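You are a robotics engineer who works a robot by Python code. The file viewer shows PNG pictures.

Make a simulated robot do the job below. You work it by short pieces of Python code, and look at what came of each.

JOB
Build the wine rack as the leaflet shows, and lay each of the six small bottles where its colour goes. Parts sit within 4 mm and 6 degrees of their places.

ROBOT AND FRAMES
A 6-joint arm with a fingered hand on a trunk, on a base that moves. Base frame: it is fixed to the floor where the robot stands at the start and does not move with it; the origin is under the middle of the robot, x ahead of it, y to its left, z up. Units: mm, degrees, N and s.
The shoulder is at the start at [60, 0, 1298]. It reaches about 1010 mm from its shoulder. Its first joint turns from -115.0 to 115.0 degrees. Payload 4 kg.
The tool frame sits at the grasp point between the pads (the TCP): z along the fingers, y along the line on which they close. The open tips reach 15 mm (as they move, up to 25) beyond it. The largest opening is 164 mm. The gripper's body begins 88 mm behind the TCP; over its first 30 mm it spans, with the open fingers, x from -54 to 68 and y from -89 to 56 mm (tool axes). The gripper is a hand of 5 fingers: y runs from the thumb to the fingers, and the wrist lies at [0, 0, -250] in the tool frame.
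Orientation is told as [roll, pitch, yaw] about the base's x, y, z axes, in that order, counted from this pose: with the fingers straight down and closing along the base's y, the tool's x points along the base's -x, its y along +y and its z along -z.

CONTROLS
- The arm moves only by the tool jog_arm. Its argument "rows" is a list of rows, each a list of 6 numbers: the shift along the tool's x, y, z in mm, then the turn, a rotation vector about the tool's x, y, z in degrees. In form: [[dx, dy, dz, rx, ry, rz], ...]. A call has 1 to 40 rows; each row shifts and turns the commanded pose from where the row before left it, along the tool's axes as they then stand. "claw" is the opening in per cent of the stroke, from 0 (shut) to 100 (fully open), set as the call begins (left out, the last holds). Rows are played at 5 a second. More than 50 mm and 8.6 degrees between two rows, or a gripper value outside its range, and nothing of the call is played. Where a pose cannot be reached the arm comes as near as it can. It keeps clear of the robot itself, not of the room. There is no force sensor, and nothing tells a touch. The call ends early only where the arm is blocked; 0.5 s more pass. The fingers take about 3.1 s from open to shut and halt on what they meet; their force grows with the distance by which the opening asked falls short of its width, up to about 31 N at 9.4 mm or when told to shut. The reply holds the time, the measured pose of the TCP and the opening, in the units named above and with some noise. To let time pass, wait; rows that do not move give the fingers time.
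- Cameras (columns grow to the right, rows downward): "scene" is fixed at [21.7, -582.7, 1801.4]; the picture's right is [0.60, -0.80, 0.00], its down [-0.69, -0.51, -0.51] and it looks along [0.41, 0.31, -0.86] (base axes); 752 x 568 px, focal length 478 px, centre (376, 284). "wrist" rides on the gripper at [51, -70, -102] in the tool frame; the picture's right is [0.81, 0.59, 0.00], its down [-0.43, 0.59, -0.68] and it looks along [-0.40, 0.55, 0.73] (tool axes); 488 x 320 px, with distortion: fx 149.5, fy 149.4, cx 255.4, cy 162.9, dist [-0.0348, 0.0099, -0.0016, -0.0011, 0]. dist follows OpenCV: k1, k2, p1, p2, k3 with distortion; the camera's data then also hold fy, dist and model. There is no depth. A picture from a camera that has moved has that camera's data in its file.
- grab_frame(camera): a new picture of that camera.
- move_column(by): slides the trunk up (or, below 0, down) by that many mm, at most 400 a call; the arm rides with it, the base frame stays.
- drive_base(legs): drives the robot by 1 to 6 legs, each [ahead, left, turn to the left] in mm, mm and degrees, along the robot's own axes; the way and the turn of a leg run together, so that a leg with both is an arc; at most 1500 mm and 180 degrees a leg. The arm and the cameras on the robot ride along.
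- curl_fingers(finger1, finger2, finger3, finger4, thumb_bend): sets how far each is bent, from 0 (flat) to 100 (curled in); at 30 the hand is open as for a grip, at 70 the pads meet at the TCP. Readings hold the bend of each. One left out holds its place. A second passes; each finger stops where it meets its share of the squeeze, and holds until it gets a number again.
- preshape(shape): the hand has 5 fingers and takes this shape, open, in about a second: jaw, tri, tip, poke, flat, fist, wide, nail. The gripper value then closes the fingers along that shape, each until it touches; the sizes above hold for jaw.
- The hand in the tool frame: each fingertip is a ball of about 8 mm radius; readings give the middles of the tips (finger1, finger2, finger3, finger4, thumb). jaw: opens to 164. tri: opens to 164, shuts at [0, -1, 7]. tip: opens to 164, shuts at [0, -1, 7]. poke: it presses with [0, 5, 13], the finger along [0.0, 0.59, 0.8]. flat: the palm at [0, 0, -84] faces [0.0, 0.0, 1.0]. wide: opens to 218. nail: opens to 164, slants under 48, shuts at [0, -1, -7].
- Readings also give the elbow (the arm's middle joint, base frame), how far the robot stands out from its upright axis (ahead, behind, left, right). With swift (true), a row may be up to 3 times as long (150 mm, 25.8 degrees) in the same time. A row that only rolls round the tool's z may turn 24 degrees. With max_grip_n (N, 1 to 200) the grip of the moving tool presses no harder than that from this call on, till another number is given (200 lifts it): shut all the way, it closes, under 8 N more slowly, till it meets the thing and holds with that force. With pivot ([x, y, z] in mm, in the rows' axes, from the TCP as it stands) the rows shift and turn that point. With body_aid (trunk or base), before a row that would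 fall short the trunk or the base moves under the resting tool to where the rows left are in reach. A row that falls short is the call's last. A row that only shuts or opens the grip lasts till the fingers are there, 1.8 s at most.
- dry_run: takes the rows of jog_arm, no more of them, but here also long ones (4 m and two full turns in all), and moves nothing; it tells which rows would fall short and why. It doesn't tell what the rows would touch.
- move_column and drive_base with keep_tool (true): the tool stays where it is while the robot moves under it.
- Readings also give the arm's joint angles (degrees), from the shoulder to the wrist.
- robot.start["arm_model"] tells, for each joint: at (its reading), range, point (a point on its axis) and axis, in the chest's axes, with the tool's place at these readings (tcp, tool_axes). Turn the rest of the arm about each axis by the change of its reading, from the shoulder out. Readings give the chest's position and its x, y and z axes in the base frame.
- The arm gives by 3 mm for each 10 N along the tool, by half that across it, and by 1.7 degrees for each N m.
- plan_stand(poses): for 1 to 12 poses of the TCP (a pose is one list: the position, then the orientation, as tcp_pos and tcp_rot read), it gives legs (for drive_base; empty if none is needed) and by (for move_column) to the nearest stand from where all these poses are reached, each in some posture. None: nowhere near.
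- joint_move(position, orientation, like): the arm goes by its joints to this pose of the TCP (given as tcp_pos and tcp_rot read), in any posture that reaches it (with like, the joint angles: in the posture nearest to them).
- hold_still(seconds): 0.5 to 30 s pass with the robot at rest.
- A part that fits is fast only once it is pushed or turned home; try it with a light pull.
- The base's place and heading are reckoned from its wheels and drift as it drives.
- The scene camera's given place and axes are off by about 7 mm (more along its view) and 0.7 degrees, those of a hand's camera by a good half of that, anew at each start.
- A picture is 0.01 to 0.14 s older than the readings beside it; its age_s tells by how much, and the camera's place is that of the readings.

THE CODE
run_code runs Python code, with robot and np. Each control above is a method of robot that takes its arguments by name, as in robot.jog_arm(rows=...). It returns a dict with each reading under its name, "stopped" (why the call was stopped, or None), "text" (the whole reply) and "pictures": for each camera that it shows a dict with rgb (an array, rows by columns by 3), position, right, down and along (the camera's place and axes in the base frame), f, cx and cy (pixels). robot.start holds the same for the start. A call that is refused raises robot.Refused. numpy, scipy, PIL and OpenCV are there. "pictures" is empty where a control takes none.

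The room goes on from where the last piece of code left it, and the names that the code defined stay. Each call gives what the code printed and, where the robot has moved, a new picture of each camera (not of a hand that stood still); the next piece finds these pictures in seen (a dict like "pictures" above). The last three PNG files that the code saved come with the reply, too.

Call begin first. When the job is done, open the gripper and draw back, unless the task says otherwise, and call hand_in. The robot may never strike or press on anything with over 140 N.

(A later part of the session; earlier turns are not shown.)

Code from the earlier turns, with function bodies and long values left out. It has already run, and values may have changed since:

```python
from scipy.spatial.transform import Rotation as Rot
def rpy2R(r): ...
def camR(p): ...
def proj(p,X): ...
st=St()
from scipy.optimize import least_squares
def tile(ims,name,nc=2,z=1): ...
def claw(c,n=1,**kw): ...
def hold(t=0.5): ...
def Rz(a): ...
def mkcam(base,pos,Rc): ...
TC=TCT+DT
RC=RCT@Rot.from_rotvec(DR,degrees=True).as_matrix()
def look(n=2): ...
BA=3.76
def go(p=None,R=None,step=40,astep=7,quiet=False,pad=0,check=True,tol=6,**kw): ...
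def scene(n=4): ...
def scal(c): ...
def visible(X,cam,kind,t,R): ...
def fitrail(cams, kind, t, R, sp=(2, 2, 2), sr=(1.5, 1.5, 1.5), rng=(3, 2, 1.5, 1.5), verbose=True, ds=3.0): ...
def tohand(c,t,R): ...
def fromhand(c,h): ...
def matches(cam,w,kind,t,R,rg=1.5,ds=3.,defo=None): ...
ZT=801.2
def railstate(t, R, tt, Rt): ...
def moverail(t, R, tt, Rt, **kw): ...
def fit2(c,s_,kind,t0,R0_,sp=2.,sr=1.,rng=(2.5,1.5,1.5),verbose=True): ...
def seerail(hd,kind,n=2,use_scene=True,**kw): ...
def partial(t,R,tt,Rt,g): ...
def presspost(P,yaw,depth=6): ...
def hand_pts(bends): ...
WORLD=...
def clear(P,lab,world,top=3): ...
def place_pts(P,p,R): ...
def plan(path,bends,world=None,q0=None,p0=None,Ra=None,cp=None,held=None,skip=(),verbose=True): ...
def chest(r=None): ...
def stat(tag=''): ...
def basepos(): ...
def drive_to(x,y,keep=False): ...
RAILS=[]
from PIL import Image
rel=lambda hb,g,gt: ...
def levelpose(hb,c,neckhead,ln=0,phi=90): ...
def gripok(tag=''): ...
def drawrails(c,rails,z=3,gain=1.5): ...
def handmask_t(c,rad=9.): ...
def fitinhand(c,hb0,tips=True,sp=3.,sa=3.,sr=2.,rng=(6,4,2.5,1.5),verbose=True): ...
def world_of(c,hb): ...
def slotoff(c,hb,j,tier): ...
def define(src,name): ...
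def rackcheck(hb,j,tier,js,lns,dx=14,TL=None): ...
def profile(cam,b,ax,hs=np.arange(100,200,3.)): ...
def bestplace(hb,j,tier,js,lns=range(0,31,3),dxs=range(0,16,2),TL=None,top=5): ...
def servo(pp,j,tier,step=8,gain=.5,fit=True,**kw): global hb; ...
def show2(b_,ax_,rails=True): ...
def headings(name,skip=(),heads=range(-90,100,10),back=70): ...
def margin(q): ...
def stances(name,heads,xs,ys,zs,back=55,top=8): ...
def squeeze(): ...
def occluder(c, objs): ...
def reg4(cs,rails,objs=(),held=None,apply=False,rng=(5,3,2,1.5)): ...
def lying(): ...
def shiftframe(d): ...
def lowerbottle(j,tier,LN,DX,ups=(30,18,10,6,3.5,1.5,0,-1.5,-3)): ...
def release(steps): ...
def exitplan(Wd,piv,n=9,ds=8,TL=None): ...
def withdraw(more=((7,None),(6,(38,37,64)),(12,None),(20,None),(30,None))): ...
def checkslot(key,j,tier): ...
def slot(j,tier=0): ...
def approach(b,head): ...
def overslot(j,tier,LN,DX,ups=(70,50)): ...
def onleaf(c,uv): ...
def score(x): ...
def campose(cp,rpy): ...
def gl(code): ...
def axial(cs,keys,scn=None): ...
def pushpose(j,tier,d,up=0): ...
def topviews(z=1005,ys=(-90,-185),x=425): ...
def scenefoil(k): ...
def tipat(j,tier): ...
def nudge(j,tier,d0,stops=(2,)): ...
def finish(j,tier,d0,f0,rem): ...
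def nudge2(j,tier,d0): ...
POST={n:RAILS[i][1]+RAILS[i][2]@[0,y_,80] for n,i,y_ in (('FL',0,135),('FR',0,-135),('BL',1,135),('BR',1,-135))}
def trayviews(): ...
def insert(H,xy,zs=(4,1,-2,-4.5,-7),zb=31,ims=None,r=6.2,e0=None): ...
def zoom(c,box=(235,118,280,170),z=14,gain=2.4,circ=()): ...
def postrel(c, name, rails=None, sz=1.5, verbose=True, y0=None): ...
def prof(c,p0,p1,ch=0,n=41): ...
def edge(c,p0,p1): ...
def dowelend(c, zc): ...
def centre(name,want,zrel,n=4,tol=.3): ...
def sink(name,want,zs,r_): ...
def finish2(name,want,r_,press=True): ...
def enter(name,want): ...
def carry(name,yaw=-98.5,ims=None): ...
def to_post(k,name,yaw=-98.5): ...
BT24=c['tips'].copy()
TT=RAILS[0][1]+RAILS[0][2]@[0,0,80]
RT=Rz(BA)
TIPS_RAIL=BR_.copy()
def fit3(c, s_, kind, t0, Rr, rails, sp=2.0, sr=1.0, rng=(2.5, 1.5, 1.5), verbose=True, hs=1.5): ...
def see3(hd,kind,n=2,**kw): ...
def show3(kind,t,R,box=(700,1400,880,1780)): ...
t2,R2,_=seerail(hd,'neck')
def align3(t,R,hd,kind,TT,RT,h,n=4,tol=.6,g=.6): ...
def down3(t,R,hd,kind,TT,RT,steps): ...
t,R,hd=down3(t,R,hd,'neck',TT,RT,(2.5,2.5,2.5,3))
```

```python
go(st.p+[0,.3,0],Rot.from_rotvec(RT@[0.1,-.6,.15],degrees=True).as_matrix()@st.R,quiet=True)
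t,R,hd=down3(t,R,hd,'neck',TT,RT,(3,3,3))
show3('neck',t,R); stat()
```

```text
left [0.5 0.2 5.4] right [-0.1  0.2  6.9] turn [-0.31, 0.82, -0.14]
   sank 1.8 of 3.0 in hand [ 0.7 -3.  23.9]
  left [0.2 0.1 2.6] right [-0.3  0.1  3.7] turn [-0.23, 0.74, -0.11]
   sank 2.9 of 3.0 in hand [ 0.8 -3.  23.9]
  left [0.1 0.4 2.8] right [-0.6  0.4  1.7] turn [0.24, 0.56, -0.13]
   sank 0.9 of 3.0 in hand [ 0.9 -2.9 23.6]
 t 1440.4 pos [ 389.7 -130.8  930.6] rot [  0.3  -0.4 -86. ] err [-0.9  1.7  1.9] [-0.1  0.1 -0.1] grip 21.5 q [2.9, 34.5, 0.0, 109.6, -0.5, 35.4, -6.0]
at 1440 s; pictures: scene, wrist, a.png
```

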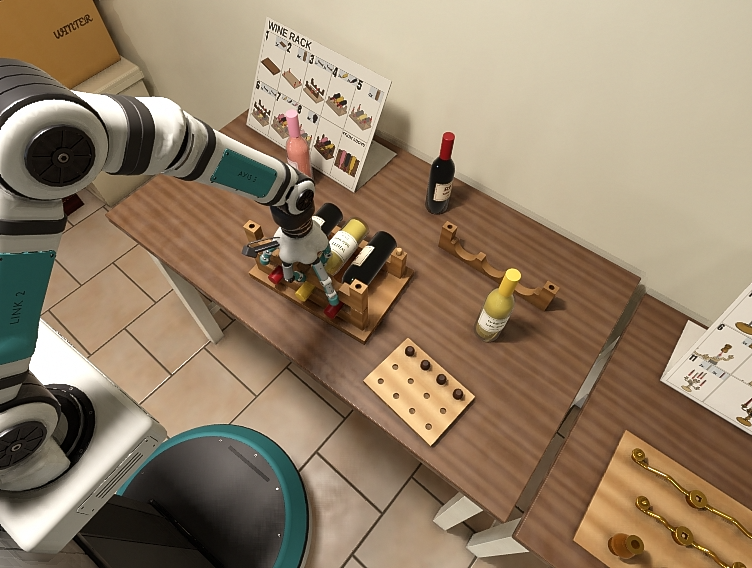

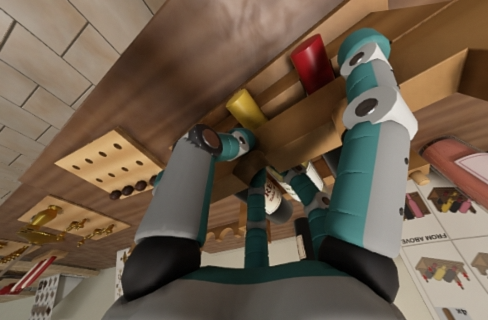

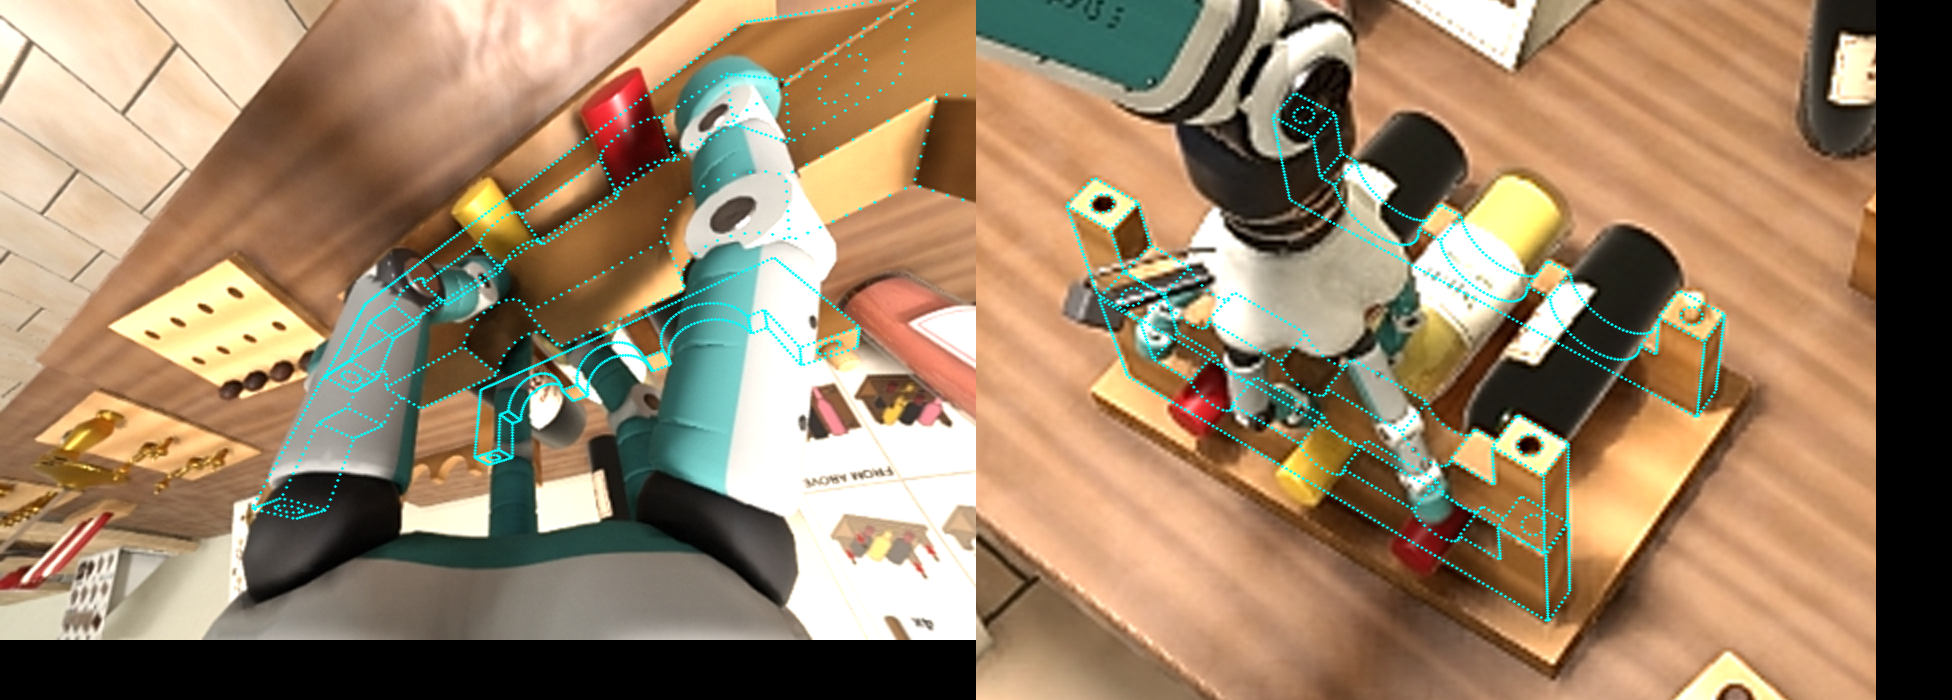

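```python
t,R,hd=down3(t,R,hd,'neck',TT,RT,(2.5,))
go(st.p+[0,0,1.5],quiet=True); claw(24,3,max_grip_n=31); hold(.8)
t,R,hd=see3(hd,'neck',verbose=False); railstate(t,R,TT,RT)
go(st.p+[0,0,45],step=8,quiet=True); go(st.p+[0,0,75],step=20,quiet=True); claw(0,1); hold(.8)
c=look(2); s_=scal(scene(3)); t,R,c,s_=fit3(c,s_,'neck',t,R,RAILS); st.c,st.s=c,s_; railstate(t,R,TT,RT); show3('neck',t,R); print(c['tips'])
```

```text
left [0.3 0.1 2.5] right [-0.5  0.1  1.8] turn [0.13, 0.56, -0.17]
   sank 0.1 of 2.5 in hand [ 1.1 -3.2 23. ]
  left [0.4 0.3 2.5] right [-1.   0.3  1.8] turn [0.17, 0.68, -0.29]
n [(1, True, 321), (1, False, 199), (1, False, 33), (0, True, 426), (0, False, 242), (0, False, 189)] d [1.28, 1.05, -0.25, -0.19, -0.18, 0.26] hand [-0.54, -0.74, -1.37, 0.17, -0.16, -0.14] scene [0.045, 0.04] rms 0.38
  left [1.2 1.  0.8] right [0.5 1.  0.2] turn [0.14, 0.33, -0.16]
[[ 94.5 -30.8   2.9]
 [  6.5   2.8   9.1]
 [ -4.8   1.6   9.4]
 [-89.  -29.7   5. ]
 [  0.4  -5.1   5.7]]
at 1452 s; pictures: scene, wrist, a.png
```

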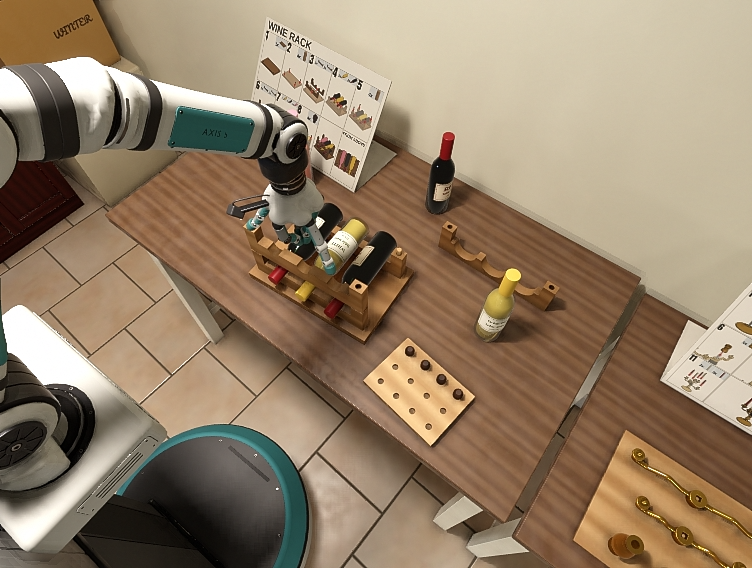

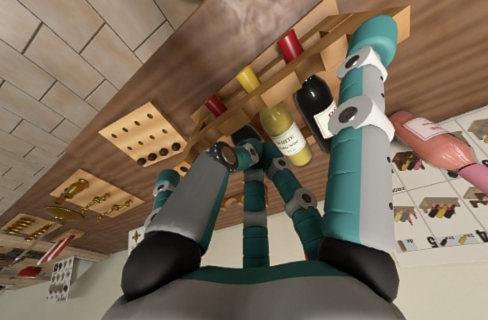

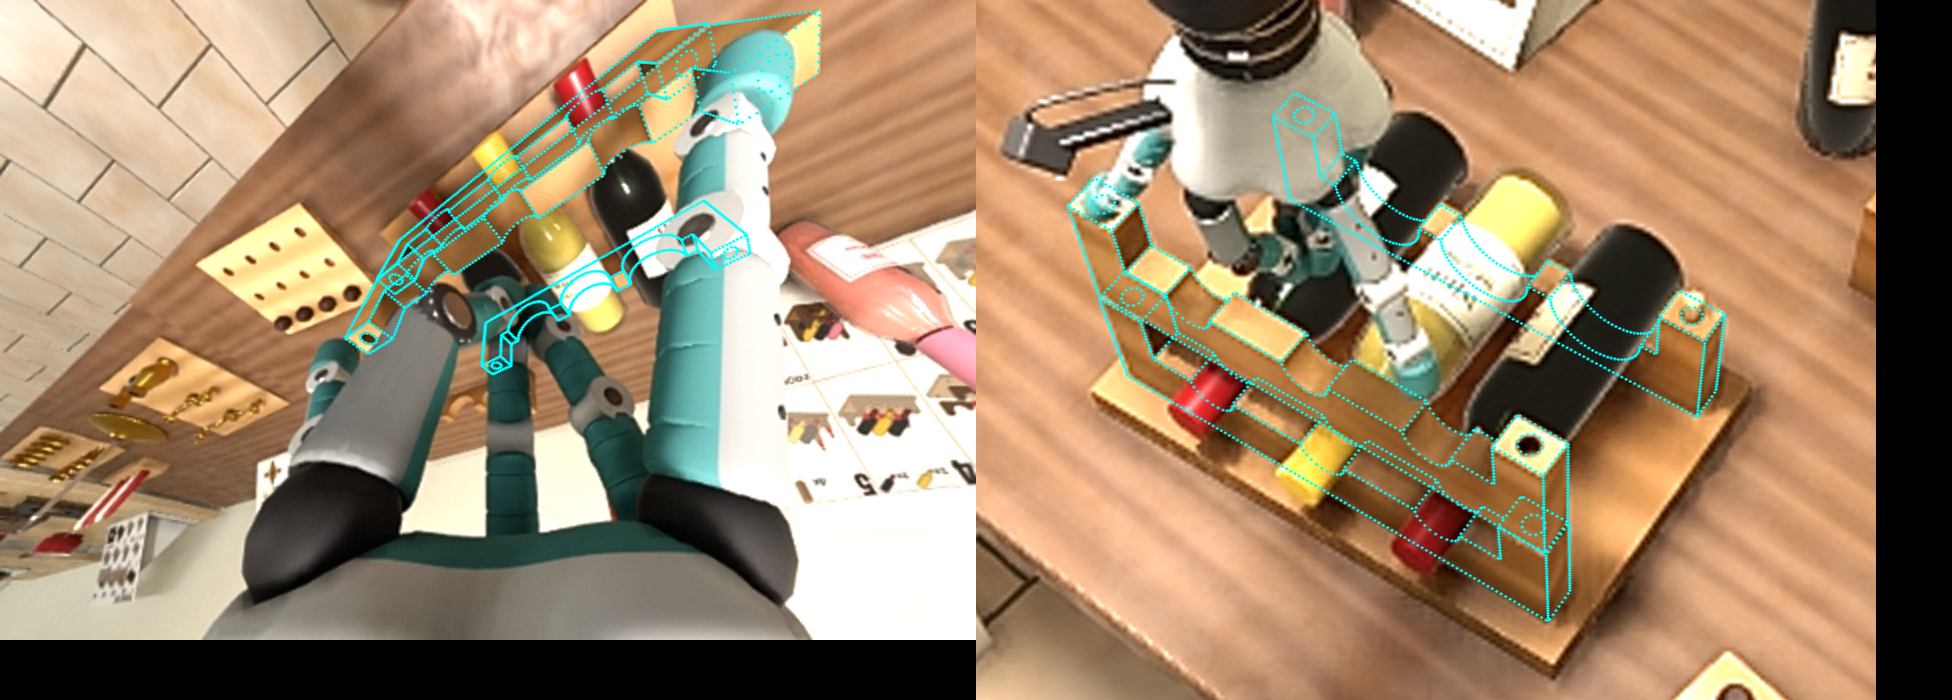

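```python
WORLD['front2']=('rail','neck',TT.copy(),RT.copy())
BT0=c['tips'].copy(); ims=[]
for nm in ('FL','FR'):
    P=POST[nm]+[0,0,80]+[.5,.8,1]
    ok,_=plan([(P+[0,0,60],[0,0,-86]),(P+[0,0,20],[0,0,-86])],BT0); assert ok
    cs=presspost(P,-86,depth=6); ims+=[zoom(a,box=(200,80,320,180),z=4,gain=1.6) for a in cs]
tile(ims,'b.png')
```

```text
[ 378.3    2.5 1044.3] q [-12.  22. 108.   0.  49.   9.] margin 32 (j6) err 0.0 dq 3 (43.0, 'f3', 'front2')
[ 378.3    2.5 1004.3] q [-12.  26. 109.   0.  44.   9.] margin 34 (j6) err 0.0 dq 2 (3.0, 'f3', 'front2')
press [ 0.3  1.7 17.7] [7.8 7.9 5.1]
[ 396.4 -266.9 1044.9] q [ 18.  26. 102.   0.  51. -22.] margin 30 (j6) err 0.0 dq 3 (43.4, 'f2', 'front2')
[ 396.4 -266.9 1004.9] q [ 18.  30. 103.   0.  47. -22.] margin 32 (j6) err 0.0 dq 2 (3.6, 'f3', 'front2')
press [ 1.1 -1.  16.3] [8.  7.9 5.1]
at 1466 s; pictures: scene, wrist, b.png
```

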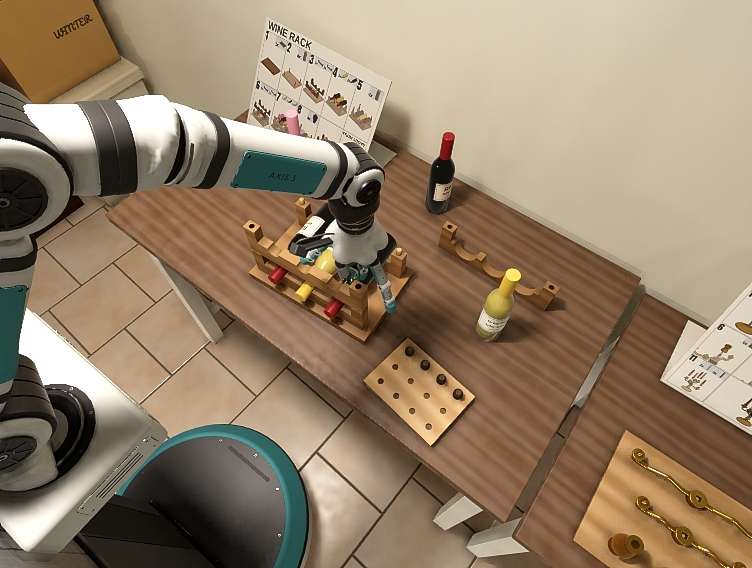

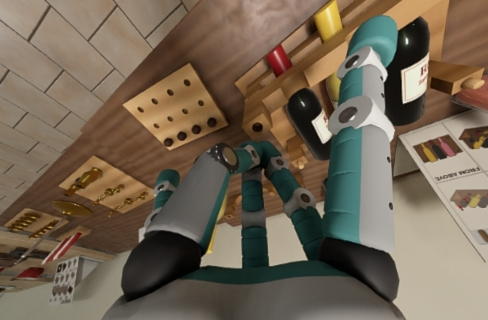

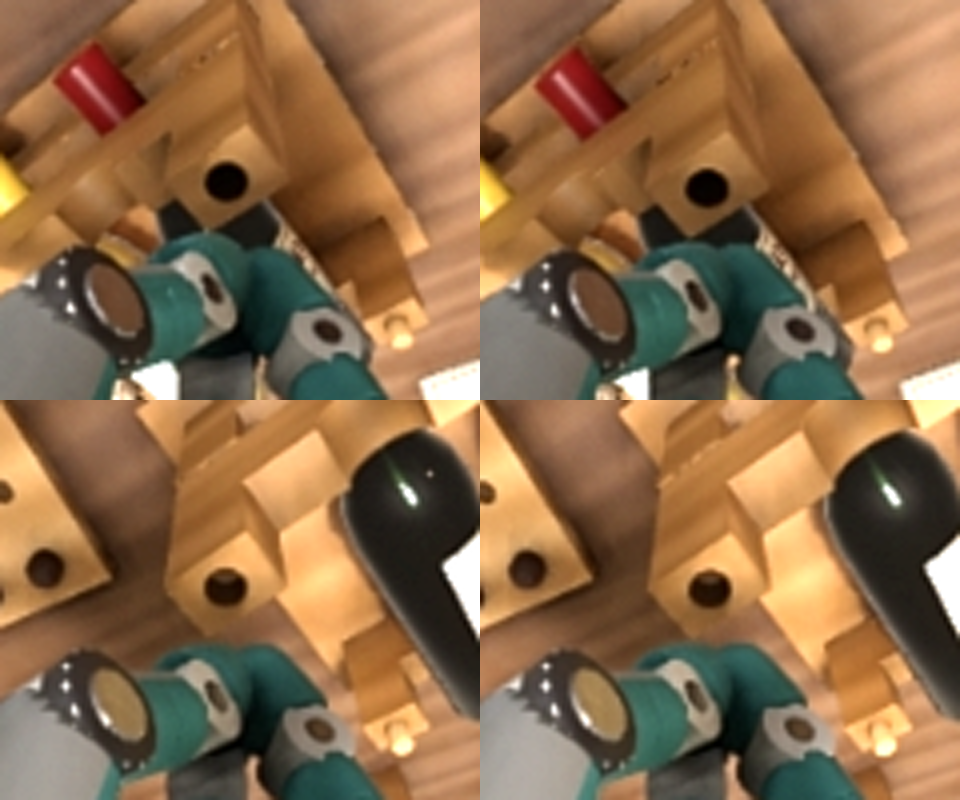

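```python
ims=[]
for nm in ('FR','FL'):
    P=POST[nm]+[0,0,80]+[.5,.8,1]
    cs=presspost(P,-86,depth=11); ims+=[zoom(a,box=(220,70,300,130),z=6,gain=1.6) for a in cs]
tile(ims,'b.png')
go([389,-133,1060],quiet=True)
c=look(2); s_=scal(scene(3)); t,R,c,s_=fit3(c,s_,'neck',TT,RT,RAILS); st.c,st.s=c,s_; railstate(t,R,TT,RT)
```

```text
press [ 2.6 -1.1 16.4] [6.8 8.3 5.1]
press [ 0.3  0.6 17.1] [7.6 7.7 5.1]
n [(1, True, 334), (1, False, 186), (1, False, 34), (0, True, 439), (0, False, 242), (0, False, 188)] d [1.5, 1.7, 2.14, 0.05, 0.53, 0.01] hand [-0.84, -0.96, -1.99, 0.11, -0.1, -0.14] scene [0.043, 0.044] rms 0.39
  left [1.  1.1 0.5] right [ 0.4  1.1 -0.2] turn [0.16, 0.42, -0.14]
at 1484 s; pictures: scene, wrist, b.png
```

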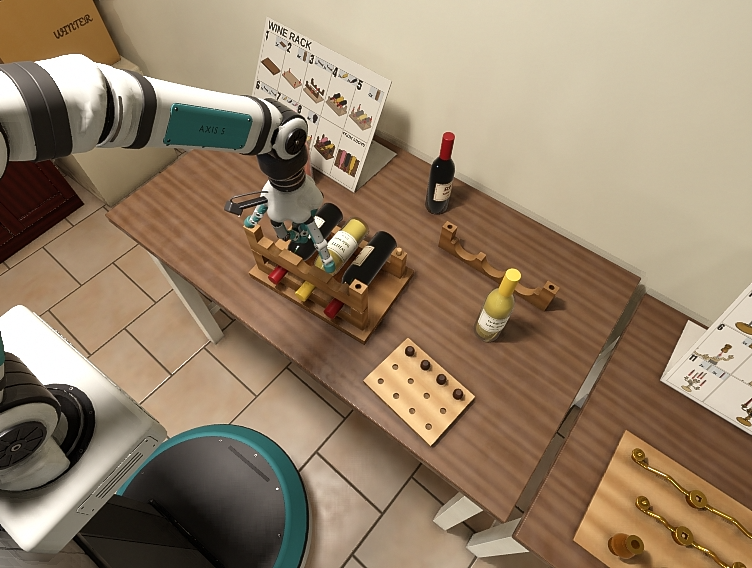

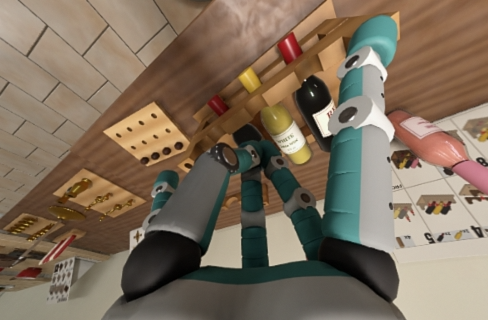

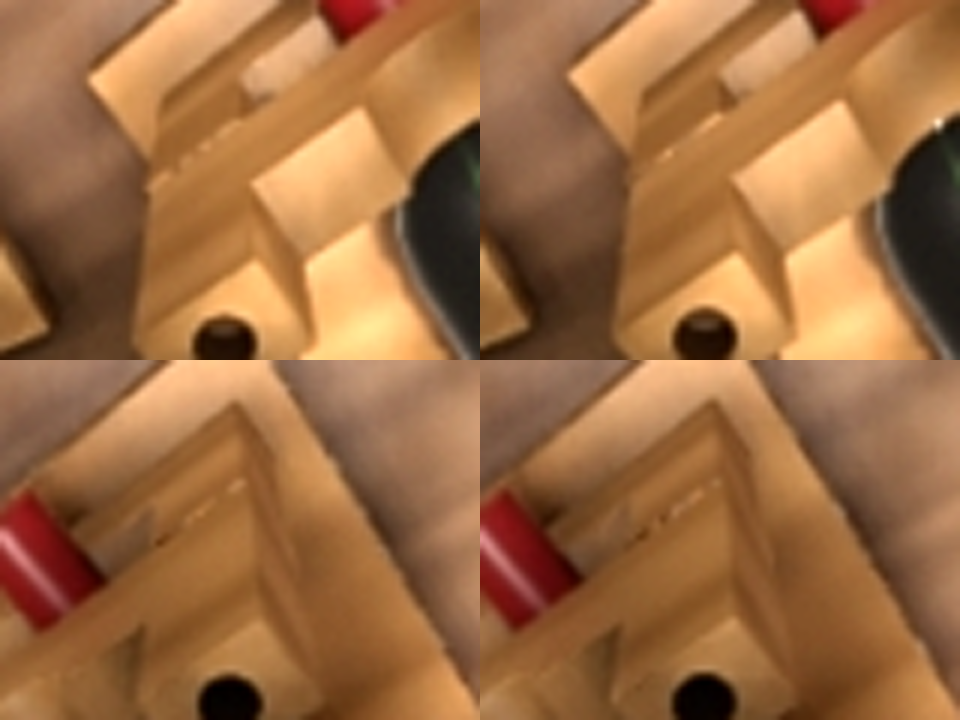

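```python
RAILS.append(('neck',t.copy(),R.copy())); RAILS[2]=('neck',TT+RT@[.7,1,.2],Rz(BA-.1))
print(RAILS[2][1]); cp0=chest()[0]; b0,h0=basepos(); print(cp0,b0,h0)
_,_,td,Rd=WORLD['d']; ad=Rot.from_matrix(Rd).as_rotvec(degrees=True)[2]; G=td+Rd@[2.5,39,24.5]; print(G,ad)
TB=RAILS[1][1]+RAILS[1][2]@[0,0,80]; GB=TB+Rz(BA)@[2.5,39,24.5]
for bx,by in ((-50,-250),(-40,-300),(-30,-280)):
    cp=cp0+[bx-b0[0],by-b0[1],0]; d=cp-cp0; print(bx,by)
    plan([(G+[0,0,260],[0,0,ad-90]),(G,[0,0,ad-90]),(G+[0,0,260],[0,0,ad-90]),(GB+[0,0,150],[5,0,BA-90]),(GB,[5,0,BA-90])],BT24,p0=np.array([330,-133,1100])+d,cp=cp)
```

```text
[ 387.5 -132.   903.8]
[-174.2 -108.5 1217.4] [-172.8 -103.7] 0.4918446213843619
[ 703.7 -397.7  825.7] -2.0484062135577954
-50 -250
[ 703.7 -397.7 1085.7] q [ 12.  54.  50.   0.  76. -10.] margin 5 (j6) err 0.0 dq 9 (57.9, 'f4', 'y2')
[ 703.7 -397.7  825.7] q [ 12.  76.  48.   0.  56. -10.] margin 8 (j6) err 0.0 dq 3 (3.2, 'f1', 'd')
[ 703.7 -397.7 1085.7] q [ 12.  54.  50.   0.  76. -10.] margin 5 (j6) err 0.0 dq 3 (4.7, 'th', 'd')
[ 545.1  -84.6 1078.6] q [-18.  25.  99.  -2.  51.  15.] margin 8 (j6) err 0.0 dq 7 (86.6, 'f4', 'y2')
[545.1 -84.6 928.6] q [-18.  39. 101.  -2.  35.  16.] margin 32 (j6) err 0.0 dq 3 (23.0, 'f3', 'L0')
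-40 -300
[ 703.7 -397.7 1085.7] q [ 8. 49. 58.  0. 73. -6.] margin 8 (j6) err 0.0 dq 8 (54.1, 'f4', 'y2')
[ 703.7 -397.7  825.7] q [ 8. 72. 56.  0. 52. -6.] margin 11 (j6) err 0.0 dq 3 (3.2, 'f1', 'd')
[ 703.7 -397.7 1085.7] q [ 8. 49. 58.  0. 73. -6.] margin 8 (j6) err 0.0 dq 3 (4.7, 'th', 'd')
[ 545.1  -84.6 1078.6] q [-23.  26.  97.  -2.  52.  21.] margin 11 (j6) err 0.0 dq 5 (86.6, 'f4', 'y2')
[545.1 -84.6 928.6] q [-23.  40.  99.  -3.  36.  22.] margin 32 (j6) err 0.0 dq 3 (23.0, 'f3', 'L0')
-30 -280
[ 703.7 -397.7 1085.7] q [10. 48. 60.  0. 72. -8.] margin 9 (j6) err 0.0 dq 8 (56.0, 'f4', 'y2')
[ 703.7 -397.7  825.7] q [10. 70. 59.  0. 51. -8.] margin 12 (j6) err 0.0 dq 3 (3.2, 'f1', 'd')
[ 703.7 -397.7 1085.7] q [10. 48. 60.  0. 72. -8.] margin 9 (j6) err 0.0 dq 3 (4.7, 'th', 'd')
[ 545.1  -84.6 1078.6] q [-22.  24. 101.  -2.  51.  19.] margin 12 (j6) err 0.0 dq 5 (86.6, 'f4', 'y2')
[545.1 -84.6 928.6] q [-22.  38. 103.  -3.  34.  20.] margin 33 (j6) err 0.0 dq 3 (23.0, 'f3', 'L0')
at 1484 s; pictures: none, as the robot has not moved
```

```python
go([340,-60,1090],[0,0,-86],quiet=True)
drive_to(-35,-290)
cs=topviews(z=1085,ys=(-185,-90),x=440); reg4(cs,RAILS,lying(),rng=(7,5,3,2,1.5),apply=True)
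cs=[look(2)]; reg4(cs,RAILS,lying(),rng=(3,2,1.5))
Image.fromarray(drawrails(cs[0],RAILS,z=3)).save('a.png')
```

```text
base (array([ -35.7, -290.6]), np.float64(0.591844621384362)) tool [ 477.  -241.7 1088.7] [  0.1  -0.1 -86. ]
drift [1.62, -1.17, -1.88, -0.1] sd [0.04, 0.07, 0.13, 0.02] n [146, 145, 368, 191, 254, 431] rms 0.46
drift [-0.01, -0.3, -0.03, -0.04] sd [0.05, 0.09, 0.17, 0.02] n [199, 255, 428] rms 0.45
at 1497 s; pictures: scene, wrist, a.png
```

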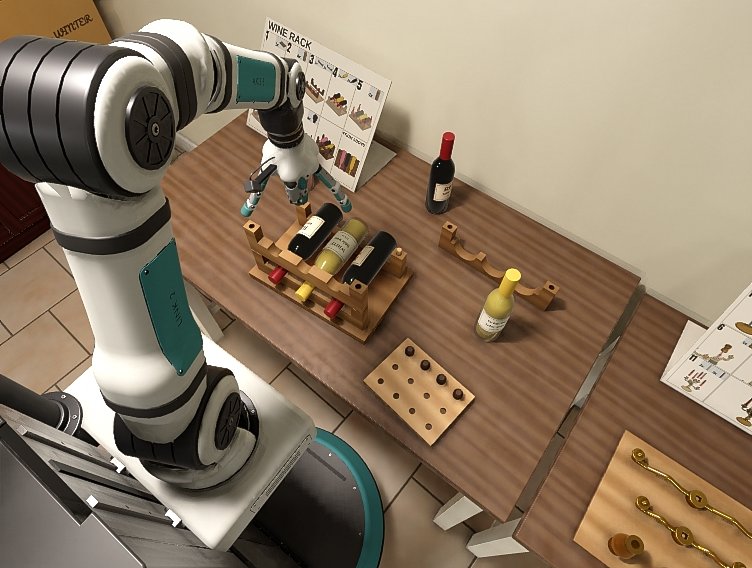

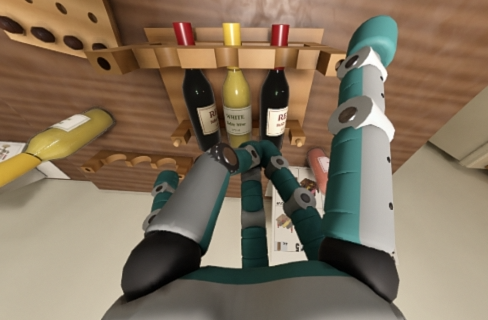

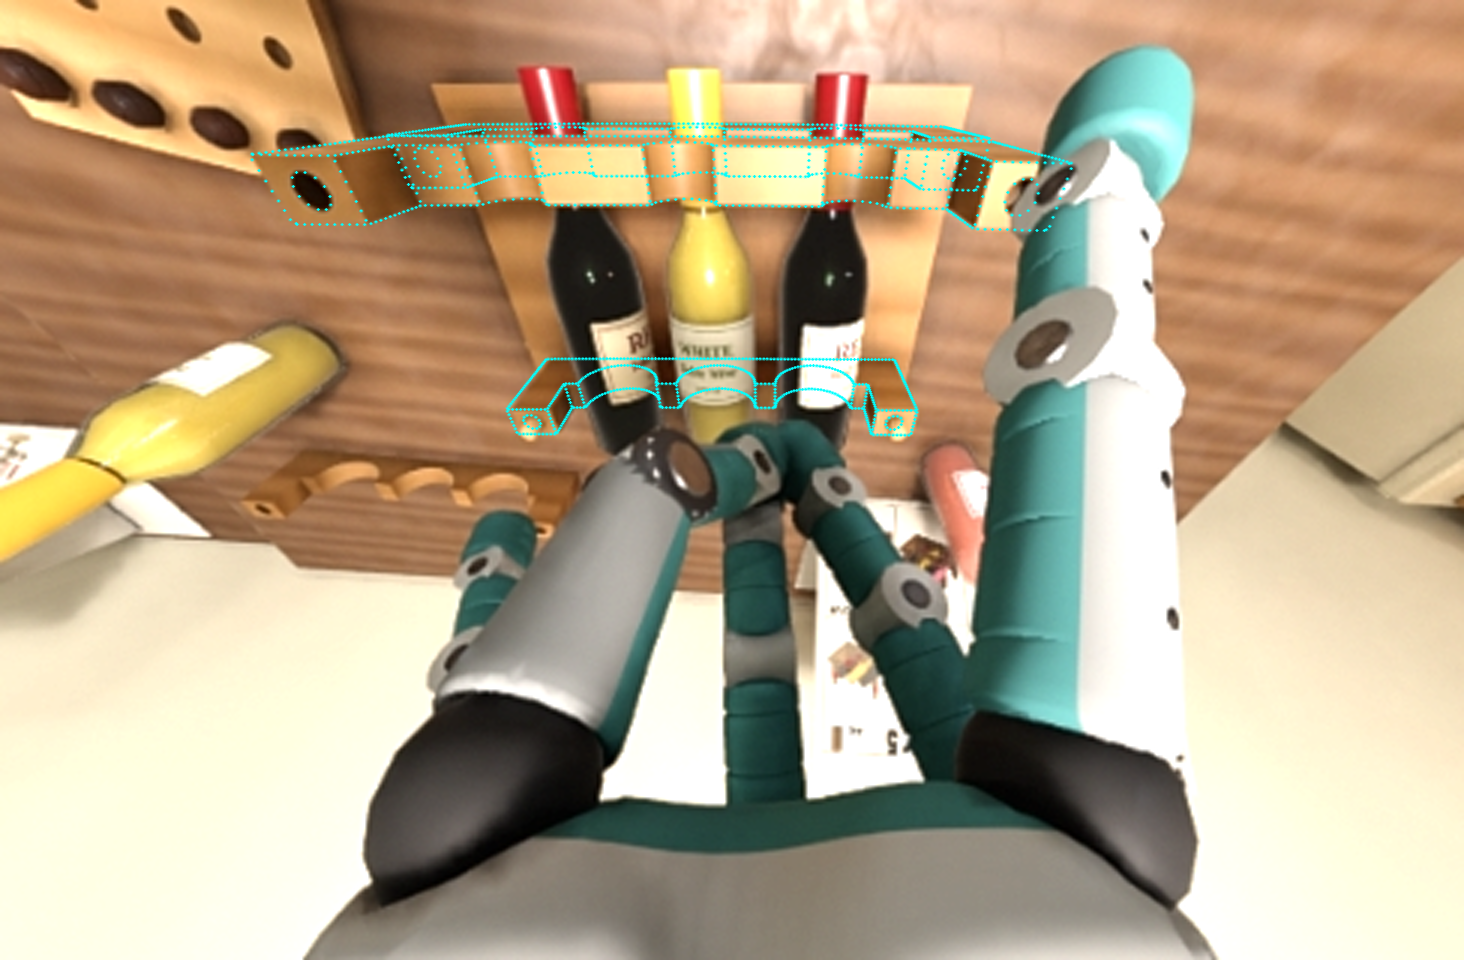

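```python
claw(24,1)
path=[([600,-250,1085],[0,0,ad-90]),(G+[0,0,260],[0,0,ad-90]),(G+[0,0,130],[0,0,ad-90]),(G+[0,0,75],[0,0,ad-90])]
ok,_=plan(path,BT24); assert ok
for a in path[:3]: go(*a,quiet=True)
c1=look(2); go(*path[3],step=20,quiet=True); c2=look(2)
t,R=fitrail([(c1,1),(c2,1)],'body',td,Rd,sp=(6,6,1.5),sr=(.3,.3,1.5),rng=(7,5,4,3,2,1.5)); print(t,Rot.from_matrix(R).as_rotvec(degrees=True))
tile([drawrails(c1,[('body',t,R)],z=2),drawrails(c2,[('body',t,R)],z=2)],'a.png')
```

```text
[ 600. -250. 1085.] q [-3. 29. 91.  0. 60.  6.] margin 21 (j6) err 0.0 dq 4 (105.4, 'f1', 'front2')
[ 703.7 -397.7 1085.7] q [10. 48. 60.  0. 72. -7.] margin 9 (j6) err 0.0 dq 5 (79.7, 'f4', 'y2')
[ 703.7 -397.7  955.7] q [10. 57. 63.  0. 60. -7.] margin 11 (j6) err 0.0 dq 2 (71.4, 'f4', 'y2')
[ 703.7 -397.7  900.7] q [10. 62. 62.  0. 56. -7.] margin 23 (j6) err 0.0 dq 2 (30.7, 'f1', 'd')
n [296, 253] d [3.41, -0.38, -1.49, -0.76, 0.48, -0.11] sd [0.14, 0.09, 0.28, 0.13, 0.1, 0.07] rms 0.54
[ 703.  -437.3  799.7] [-0.7  0.5 -2.2]
at 1507 s; pictures: scene, wrist, a.png
```

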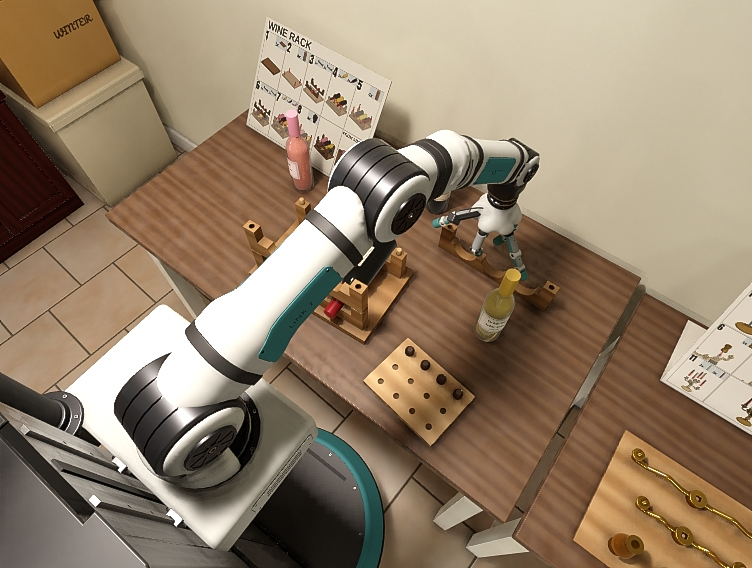

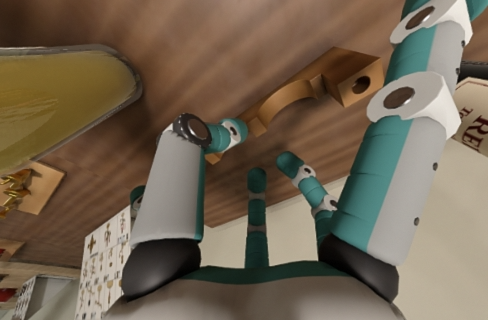

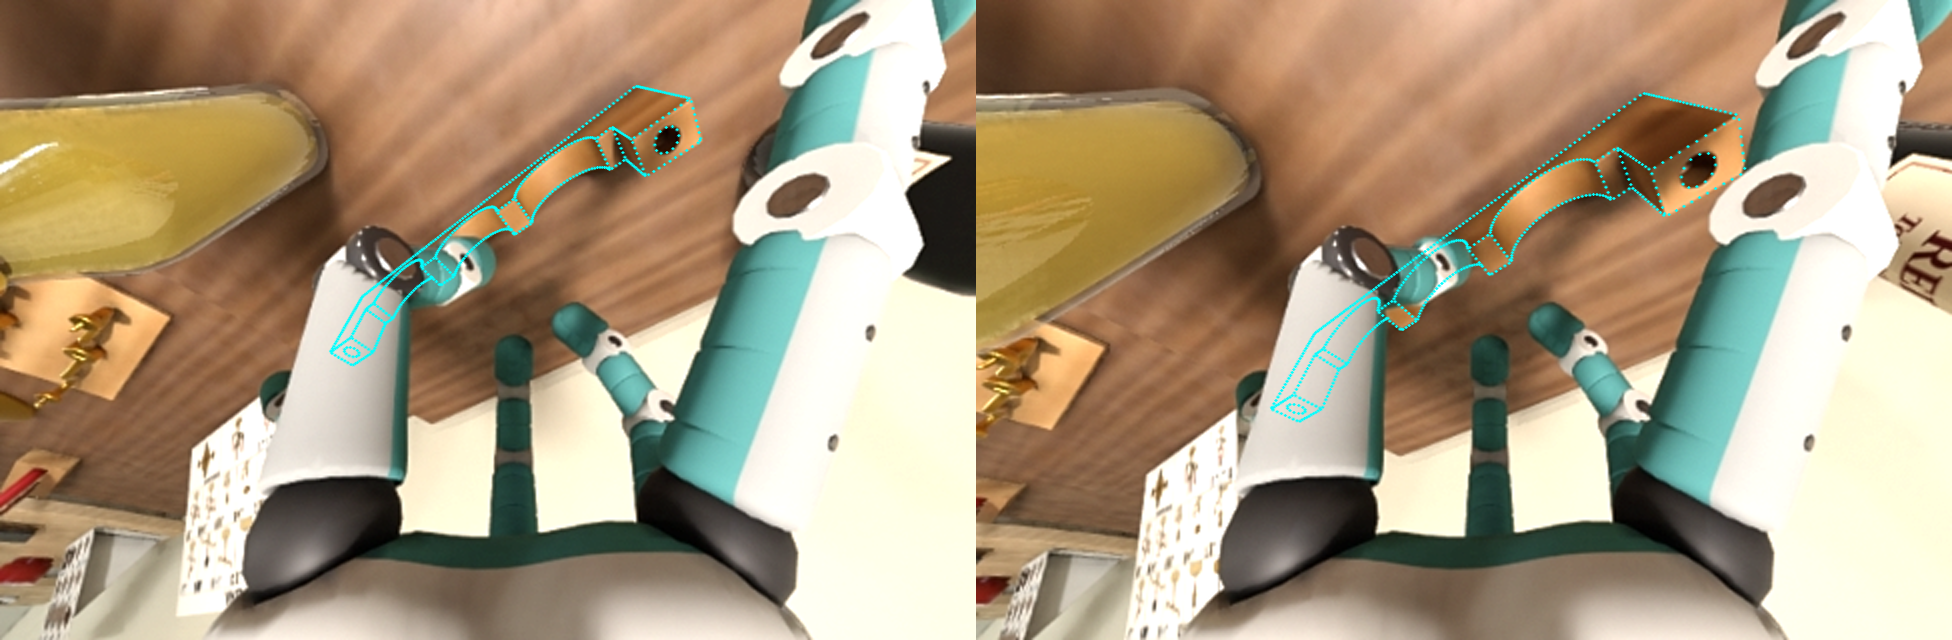

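```python
def raild(t,R): 
    a=Rot.from_matrix(R).as_rotvec(degrees=True)[2]; WORLD['d']=('rail','body',np.r_[t[:2],ZT-.5],Rz(a)); return t+R@[2.0,39,24.5],a
G,ad=raild(t,R); go([G[0],G[1],G[2]+42],[0,0,ad-90],step=12,quiet=True); c3=look(2)
t,R=fitrail([(c2,1),(c3,1)],'body',t,R,sp=(2,2,1.5),sr=(.3,.3,1.),rng=(3,2,1.5)); print(t,Rot.from_matrix(R).as_rotvec(degrees=True))
G,ad=raild(t,R); print(G,ad,c3['tp']-st.p)
ok,_=plan([(G,[0,0,ad-90])],c3['tips']); assert ok
P_,lab_=hand_pts(TIPS_RAIL); print(clear(place_pts(P_,G,rpy2R([0,0,ad-90])),lab_,{'d':WORLD['d'],'table':WORLD['table']},top=8))
go(G-(c3['tp']-st.p),[0,0,ad-90],step=7,quiet=True); c4=look(2)
t,R=fitrail([(c4,1),(c3,1)],'body',t,R,sp=(2,2,1.5),sr=(.3,.3,1.),rng=(3,2,1.5)); print(t,Rot.from_matrix(R).as_rotvec(degrees=True)); hd=tohand(c4,t,R); print(hd[0]); stat()
Image.fromarray(drawrails(c4,[('body',t,R)],z=3)).save('a.png')
```

```text
n [254, 209] d [-0.26, -0.33, 1.04, -0.08, -0.31, -0.04] sd [0.13, 0.09, 0.26, 0.12, 0.11, 0.07] rms 0.79
[ 702.8 -437.6  800.8] [-0.8  0.2 -2.2]
[ 706.4 -398.4  824.7] -2.1935232397563578 [-0.2  0.4  0.2]
[ 706.4 -398.4  824.7] q [ 9. 70. 58.  0. 52. -7.] margin 28 (j6) err 0.0 dq 2 (3.2, 'f1', 'd')
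[(-5.0, 'th', 'd'), (-4.0, 'f2', 'd'), (-2.9, 'f3', 'd'), (2.8, 'f1', 'd'), (5.1, 'f4', 'd'), (9.4, 'f3', 'table'), (9.9, 'f4', 'table'), (9.9, 'th', 'table')]
n [157, 217] d [0.14, -0.18, 0.7, 0.14, 0.34, 0.05] sd [0.1, 0.06, 0.18, 0.12, 0.11, 0.06] rms 0.68
[ 702.9 -437.8  801.5] [-0.7  0.5 -2.1]
[-39.9  -2.4  21.8]
 t 1511.2 pos [ 707.7 -397.8  823.5] rot [  0.    0.2 -92. ] err [ 1.1  0.9 -1. ] [ 0.2 -0.   0.2] grip 39.0 q [9.4, 70.7, 0.0, 57.5, 0.3, 51.6, -7.1]
at 1511 s; pictures: scene, wrist, a.png
```

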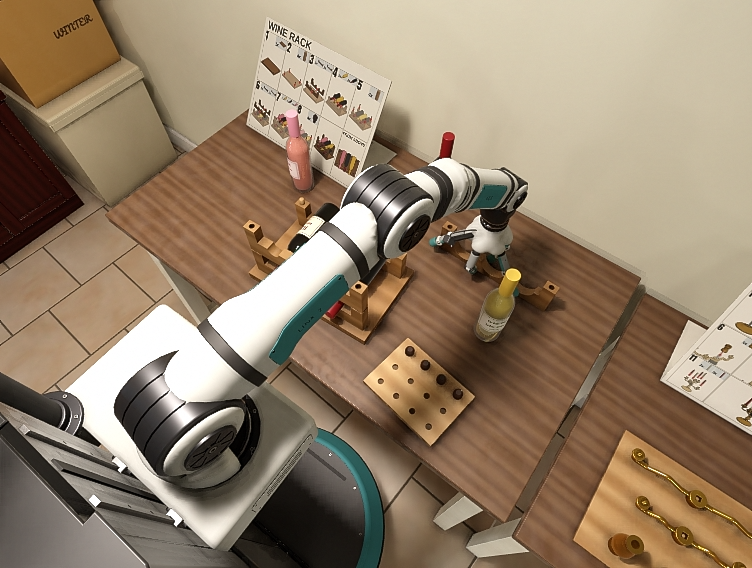

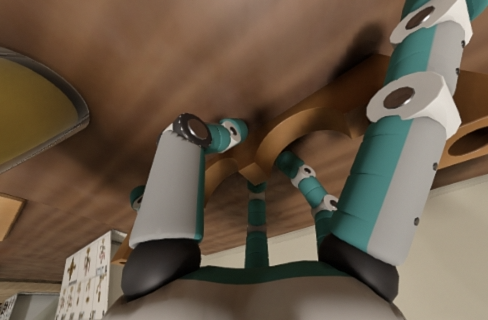

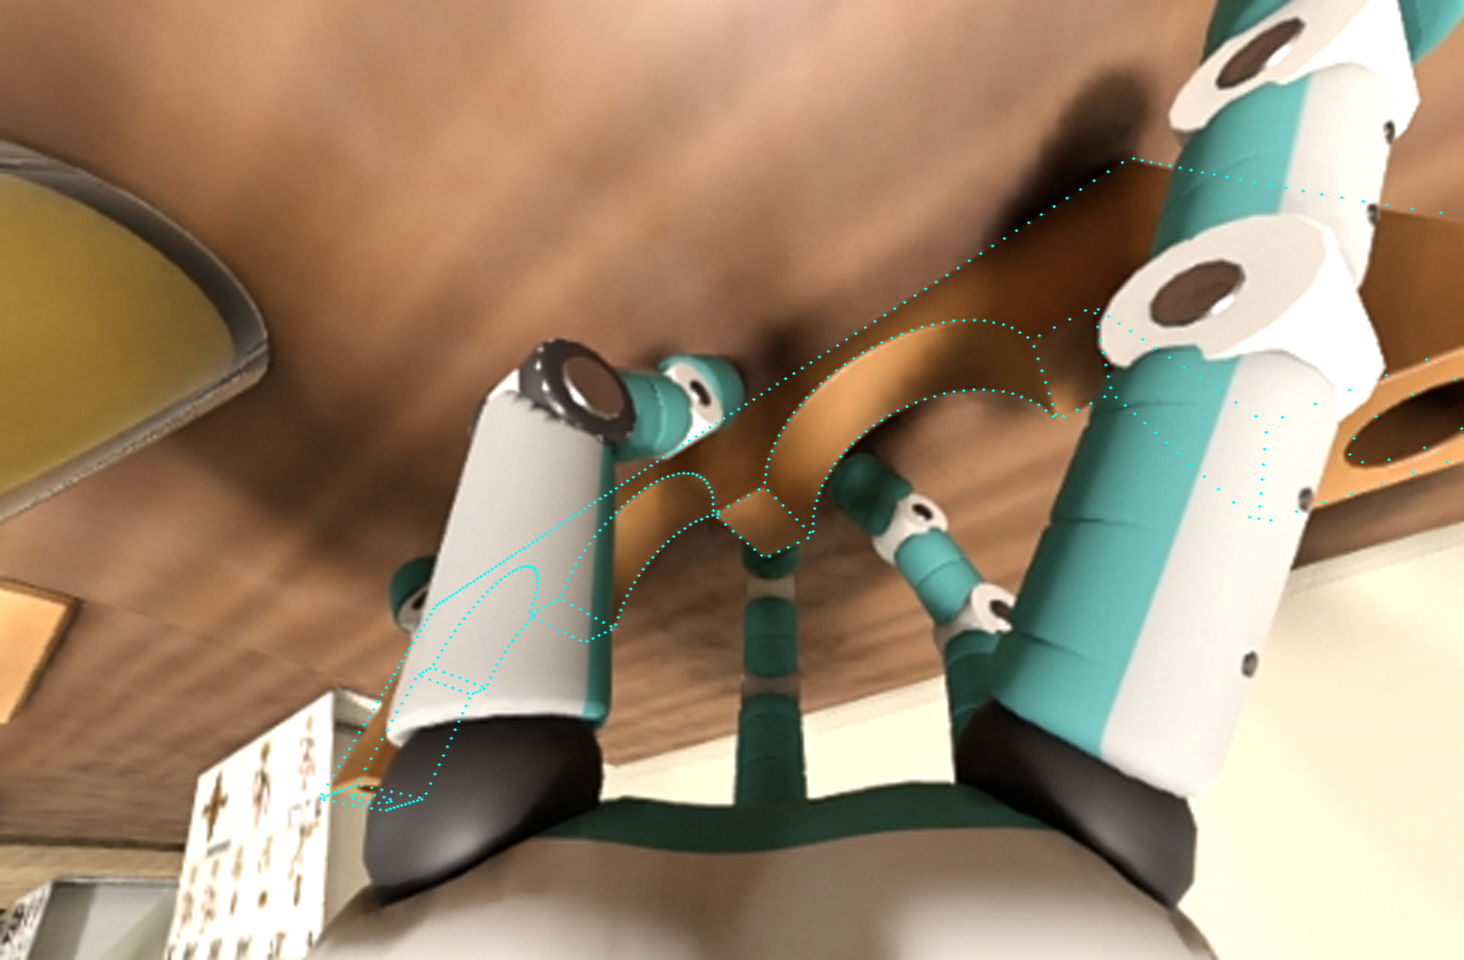

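```python
go(st.p+[0,-3,1.2],quiet=True); hold(.5); c=look(2); t,R,_=fit2(c,None,'body',t,R); hd=tohand(_,t,R); print(hd[0])
claw(0,3,max_grip_n=10); hold(.8); claw(0,2,max_grip_n=200); hold(.8); stat()
t,R,hd=seerail(hd,'body',2,use_scene=False); print(hd[0],Rot.from_matrix(R).as_rotvec(degrees=True))
for dz in (5,5,5,15):
    go(st.p+[0,0,dz],step=3,quiet=True); hold(.5)
    t,R,hd=seerail(hd,'body',2,use_scene=False,rng=(5,3,2,1.5,1.5),sr=2.5); print(hd[0],t,Rot.from_matrix(R).as_rotvec(degrees=True))
print(st.c['tips'])
Image.fromarray(drawrails(st.c,[('body',t,R)],z=3)).save('a.png')
```

```text
n [162, 0] d [0.5, 0.4, -0.16, 0.68, -0.08, 0.29] hand [-0.03, -0.02, 0.01] sd [0.48, 0.45, 0.52, 0.2, 0.26, 0.15]
[-36.5  -1.8  23.6]
 t 1517.8 pos [ 705.  -400.7  823.7] rot [  0.1   0.2 -91.9] err [-1.6  1.  -2. ] [ 0.2 -0.1  0.3] grip 20.9 q [9.7, 70.4, 0.0, 58.0, 0.3, 51.5, -7.4] 
n [135, 0] d [-1.12, -0.11, 1.24, -0.34, -0.56, -0.3] hand [0.06, 0.0, -0.06] sd [0.47, 0.46, 0.53, 0.18, 0.21, 0.12]
[-36.7  -2.8  22.3] [-0.3 -0.1 -2.1]
n [130, 0] d [-0.39, -0.11, -1.01, 1.62, -0.04, -0.4] hand [0.02, 0.0, 0.05] sd [0.47, 0.47, 0.54, 0.19, 0.22, 0.13]
[-36.3  -3.2  23.4] [ 700.1 -437.5  807. ] [ 1.3 -0.2 -2.6]
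n [128, 0] d [-0.15, -0.07, -0.65, 0.96, 0.44, -0.25] hand [0.01, 0.0, 0.03] sd [0.47, 0.46, 0.52, 0.18, 0.22, 0.13]
[-36.   -3.5  24. ] [ 700.2 -436.4  810.3] [ 2.3  0.2 -2.8]
n [124, 0] d [0.09, 0.2, 0.06, -0.46, 0.29, 0.19] hand [-0.01, -0.01, -0.0] sd [0.47, 0.46, 0.53, 0.18, 0.22, 0.13]
[-35.9  -3.5  24. ] [ 700.1 -436.9  815.5] [ 1.9  0.5 -2.6]
n [125, 0] d [0.01, -0.03, -0.52, 0.63, 0.26, -0.05] hand [-0.0, 0.0, 0.03] sd [0.48, 0.46, 0.53, 0.18, 0.22, 0.14]
[-35.7  -3.6  24.5] [ 700.7 -436.1  830.3] [ 2.5  0.7 -2.6]
[[ 88.7 -28.5   5.7]
 [ 10.1  12.7   5.4]
 [-10.4  13.    7.8]
 [-88.8 -29.    5.2]
 [ -0.7 -18.3   6.1]]
at 1526 s; pictures: scene, wrist, a.png
```

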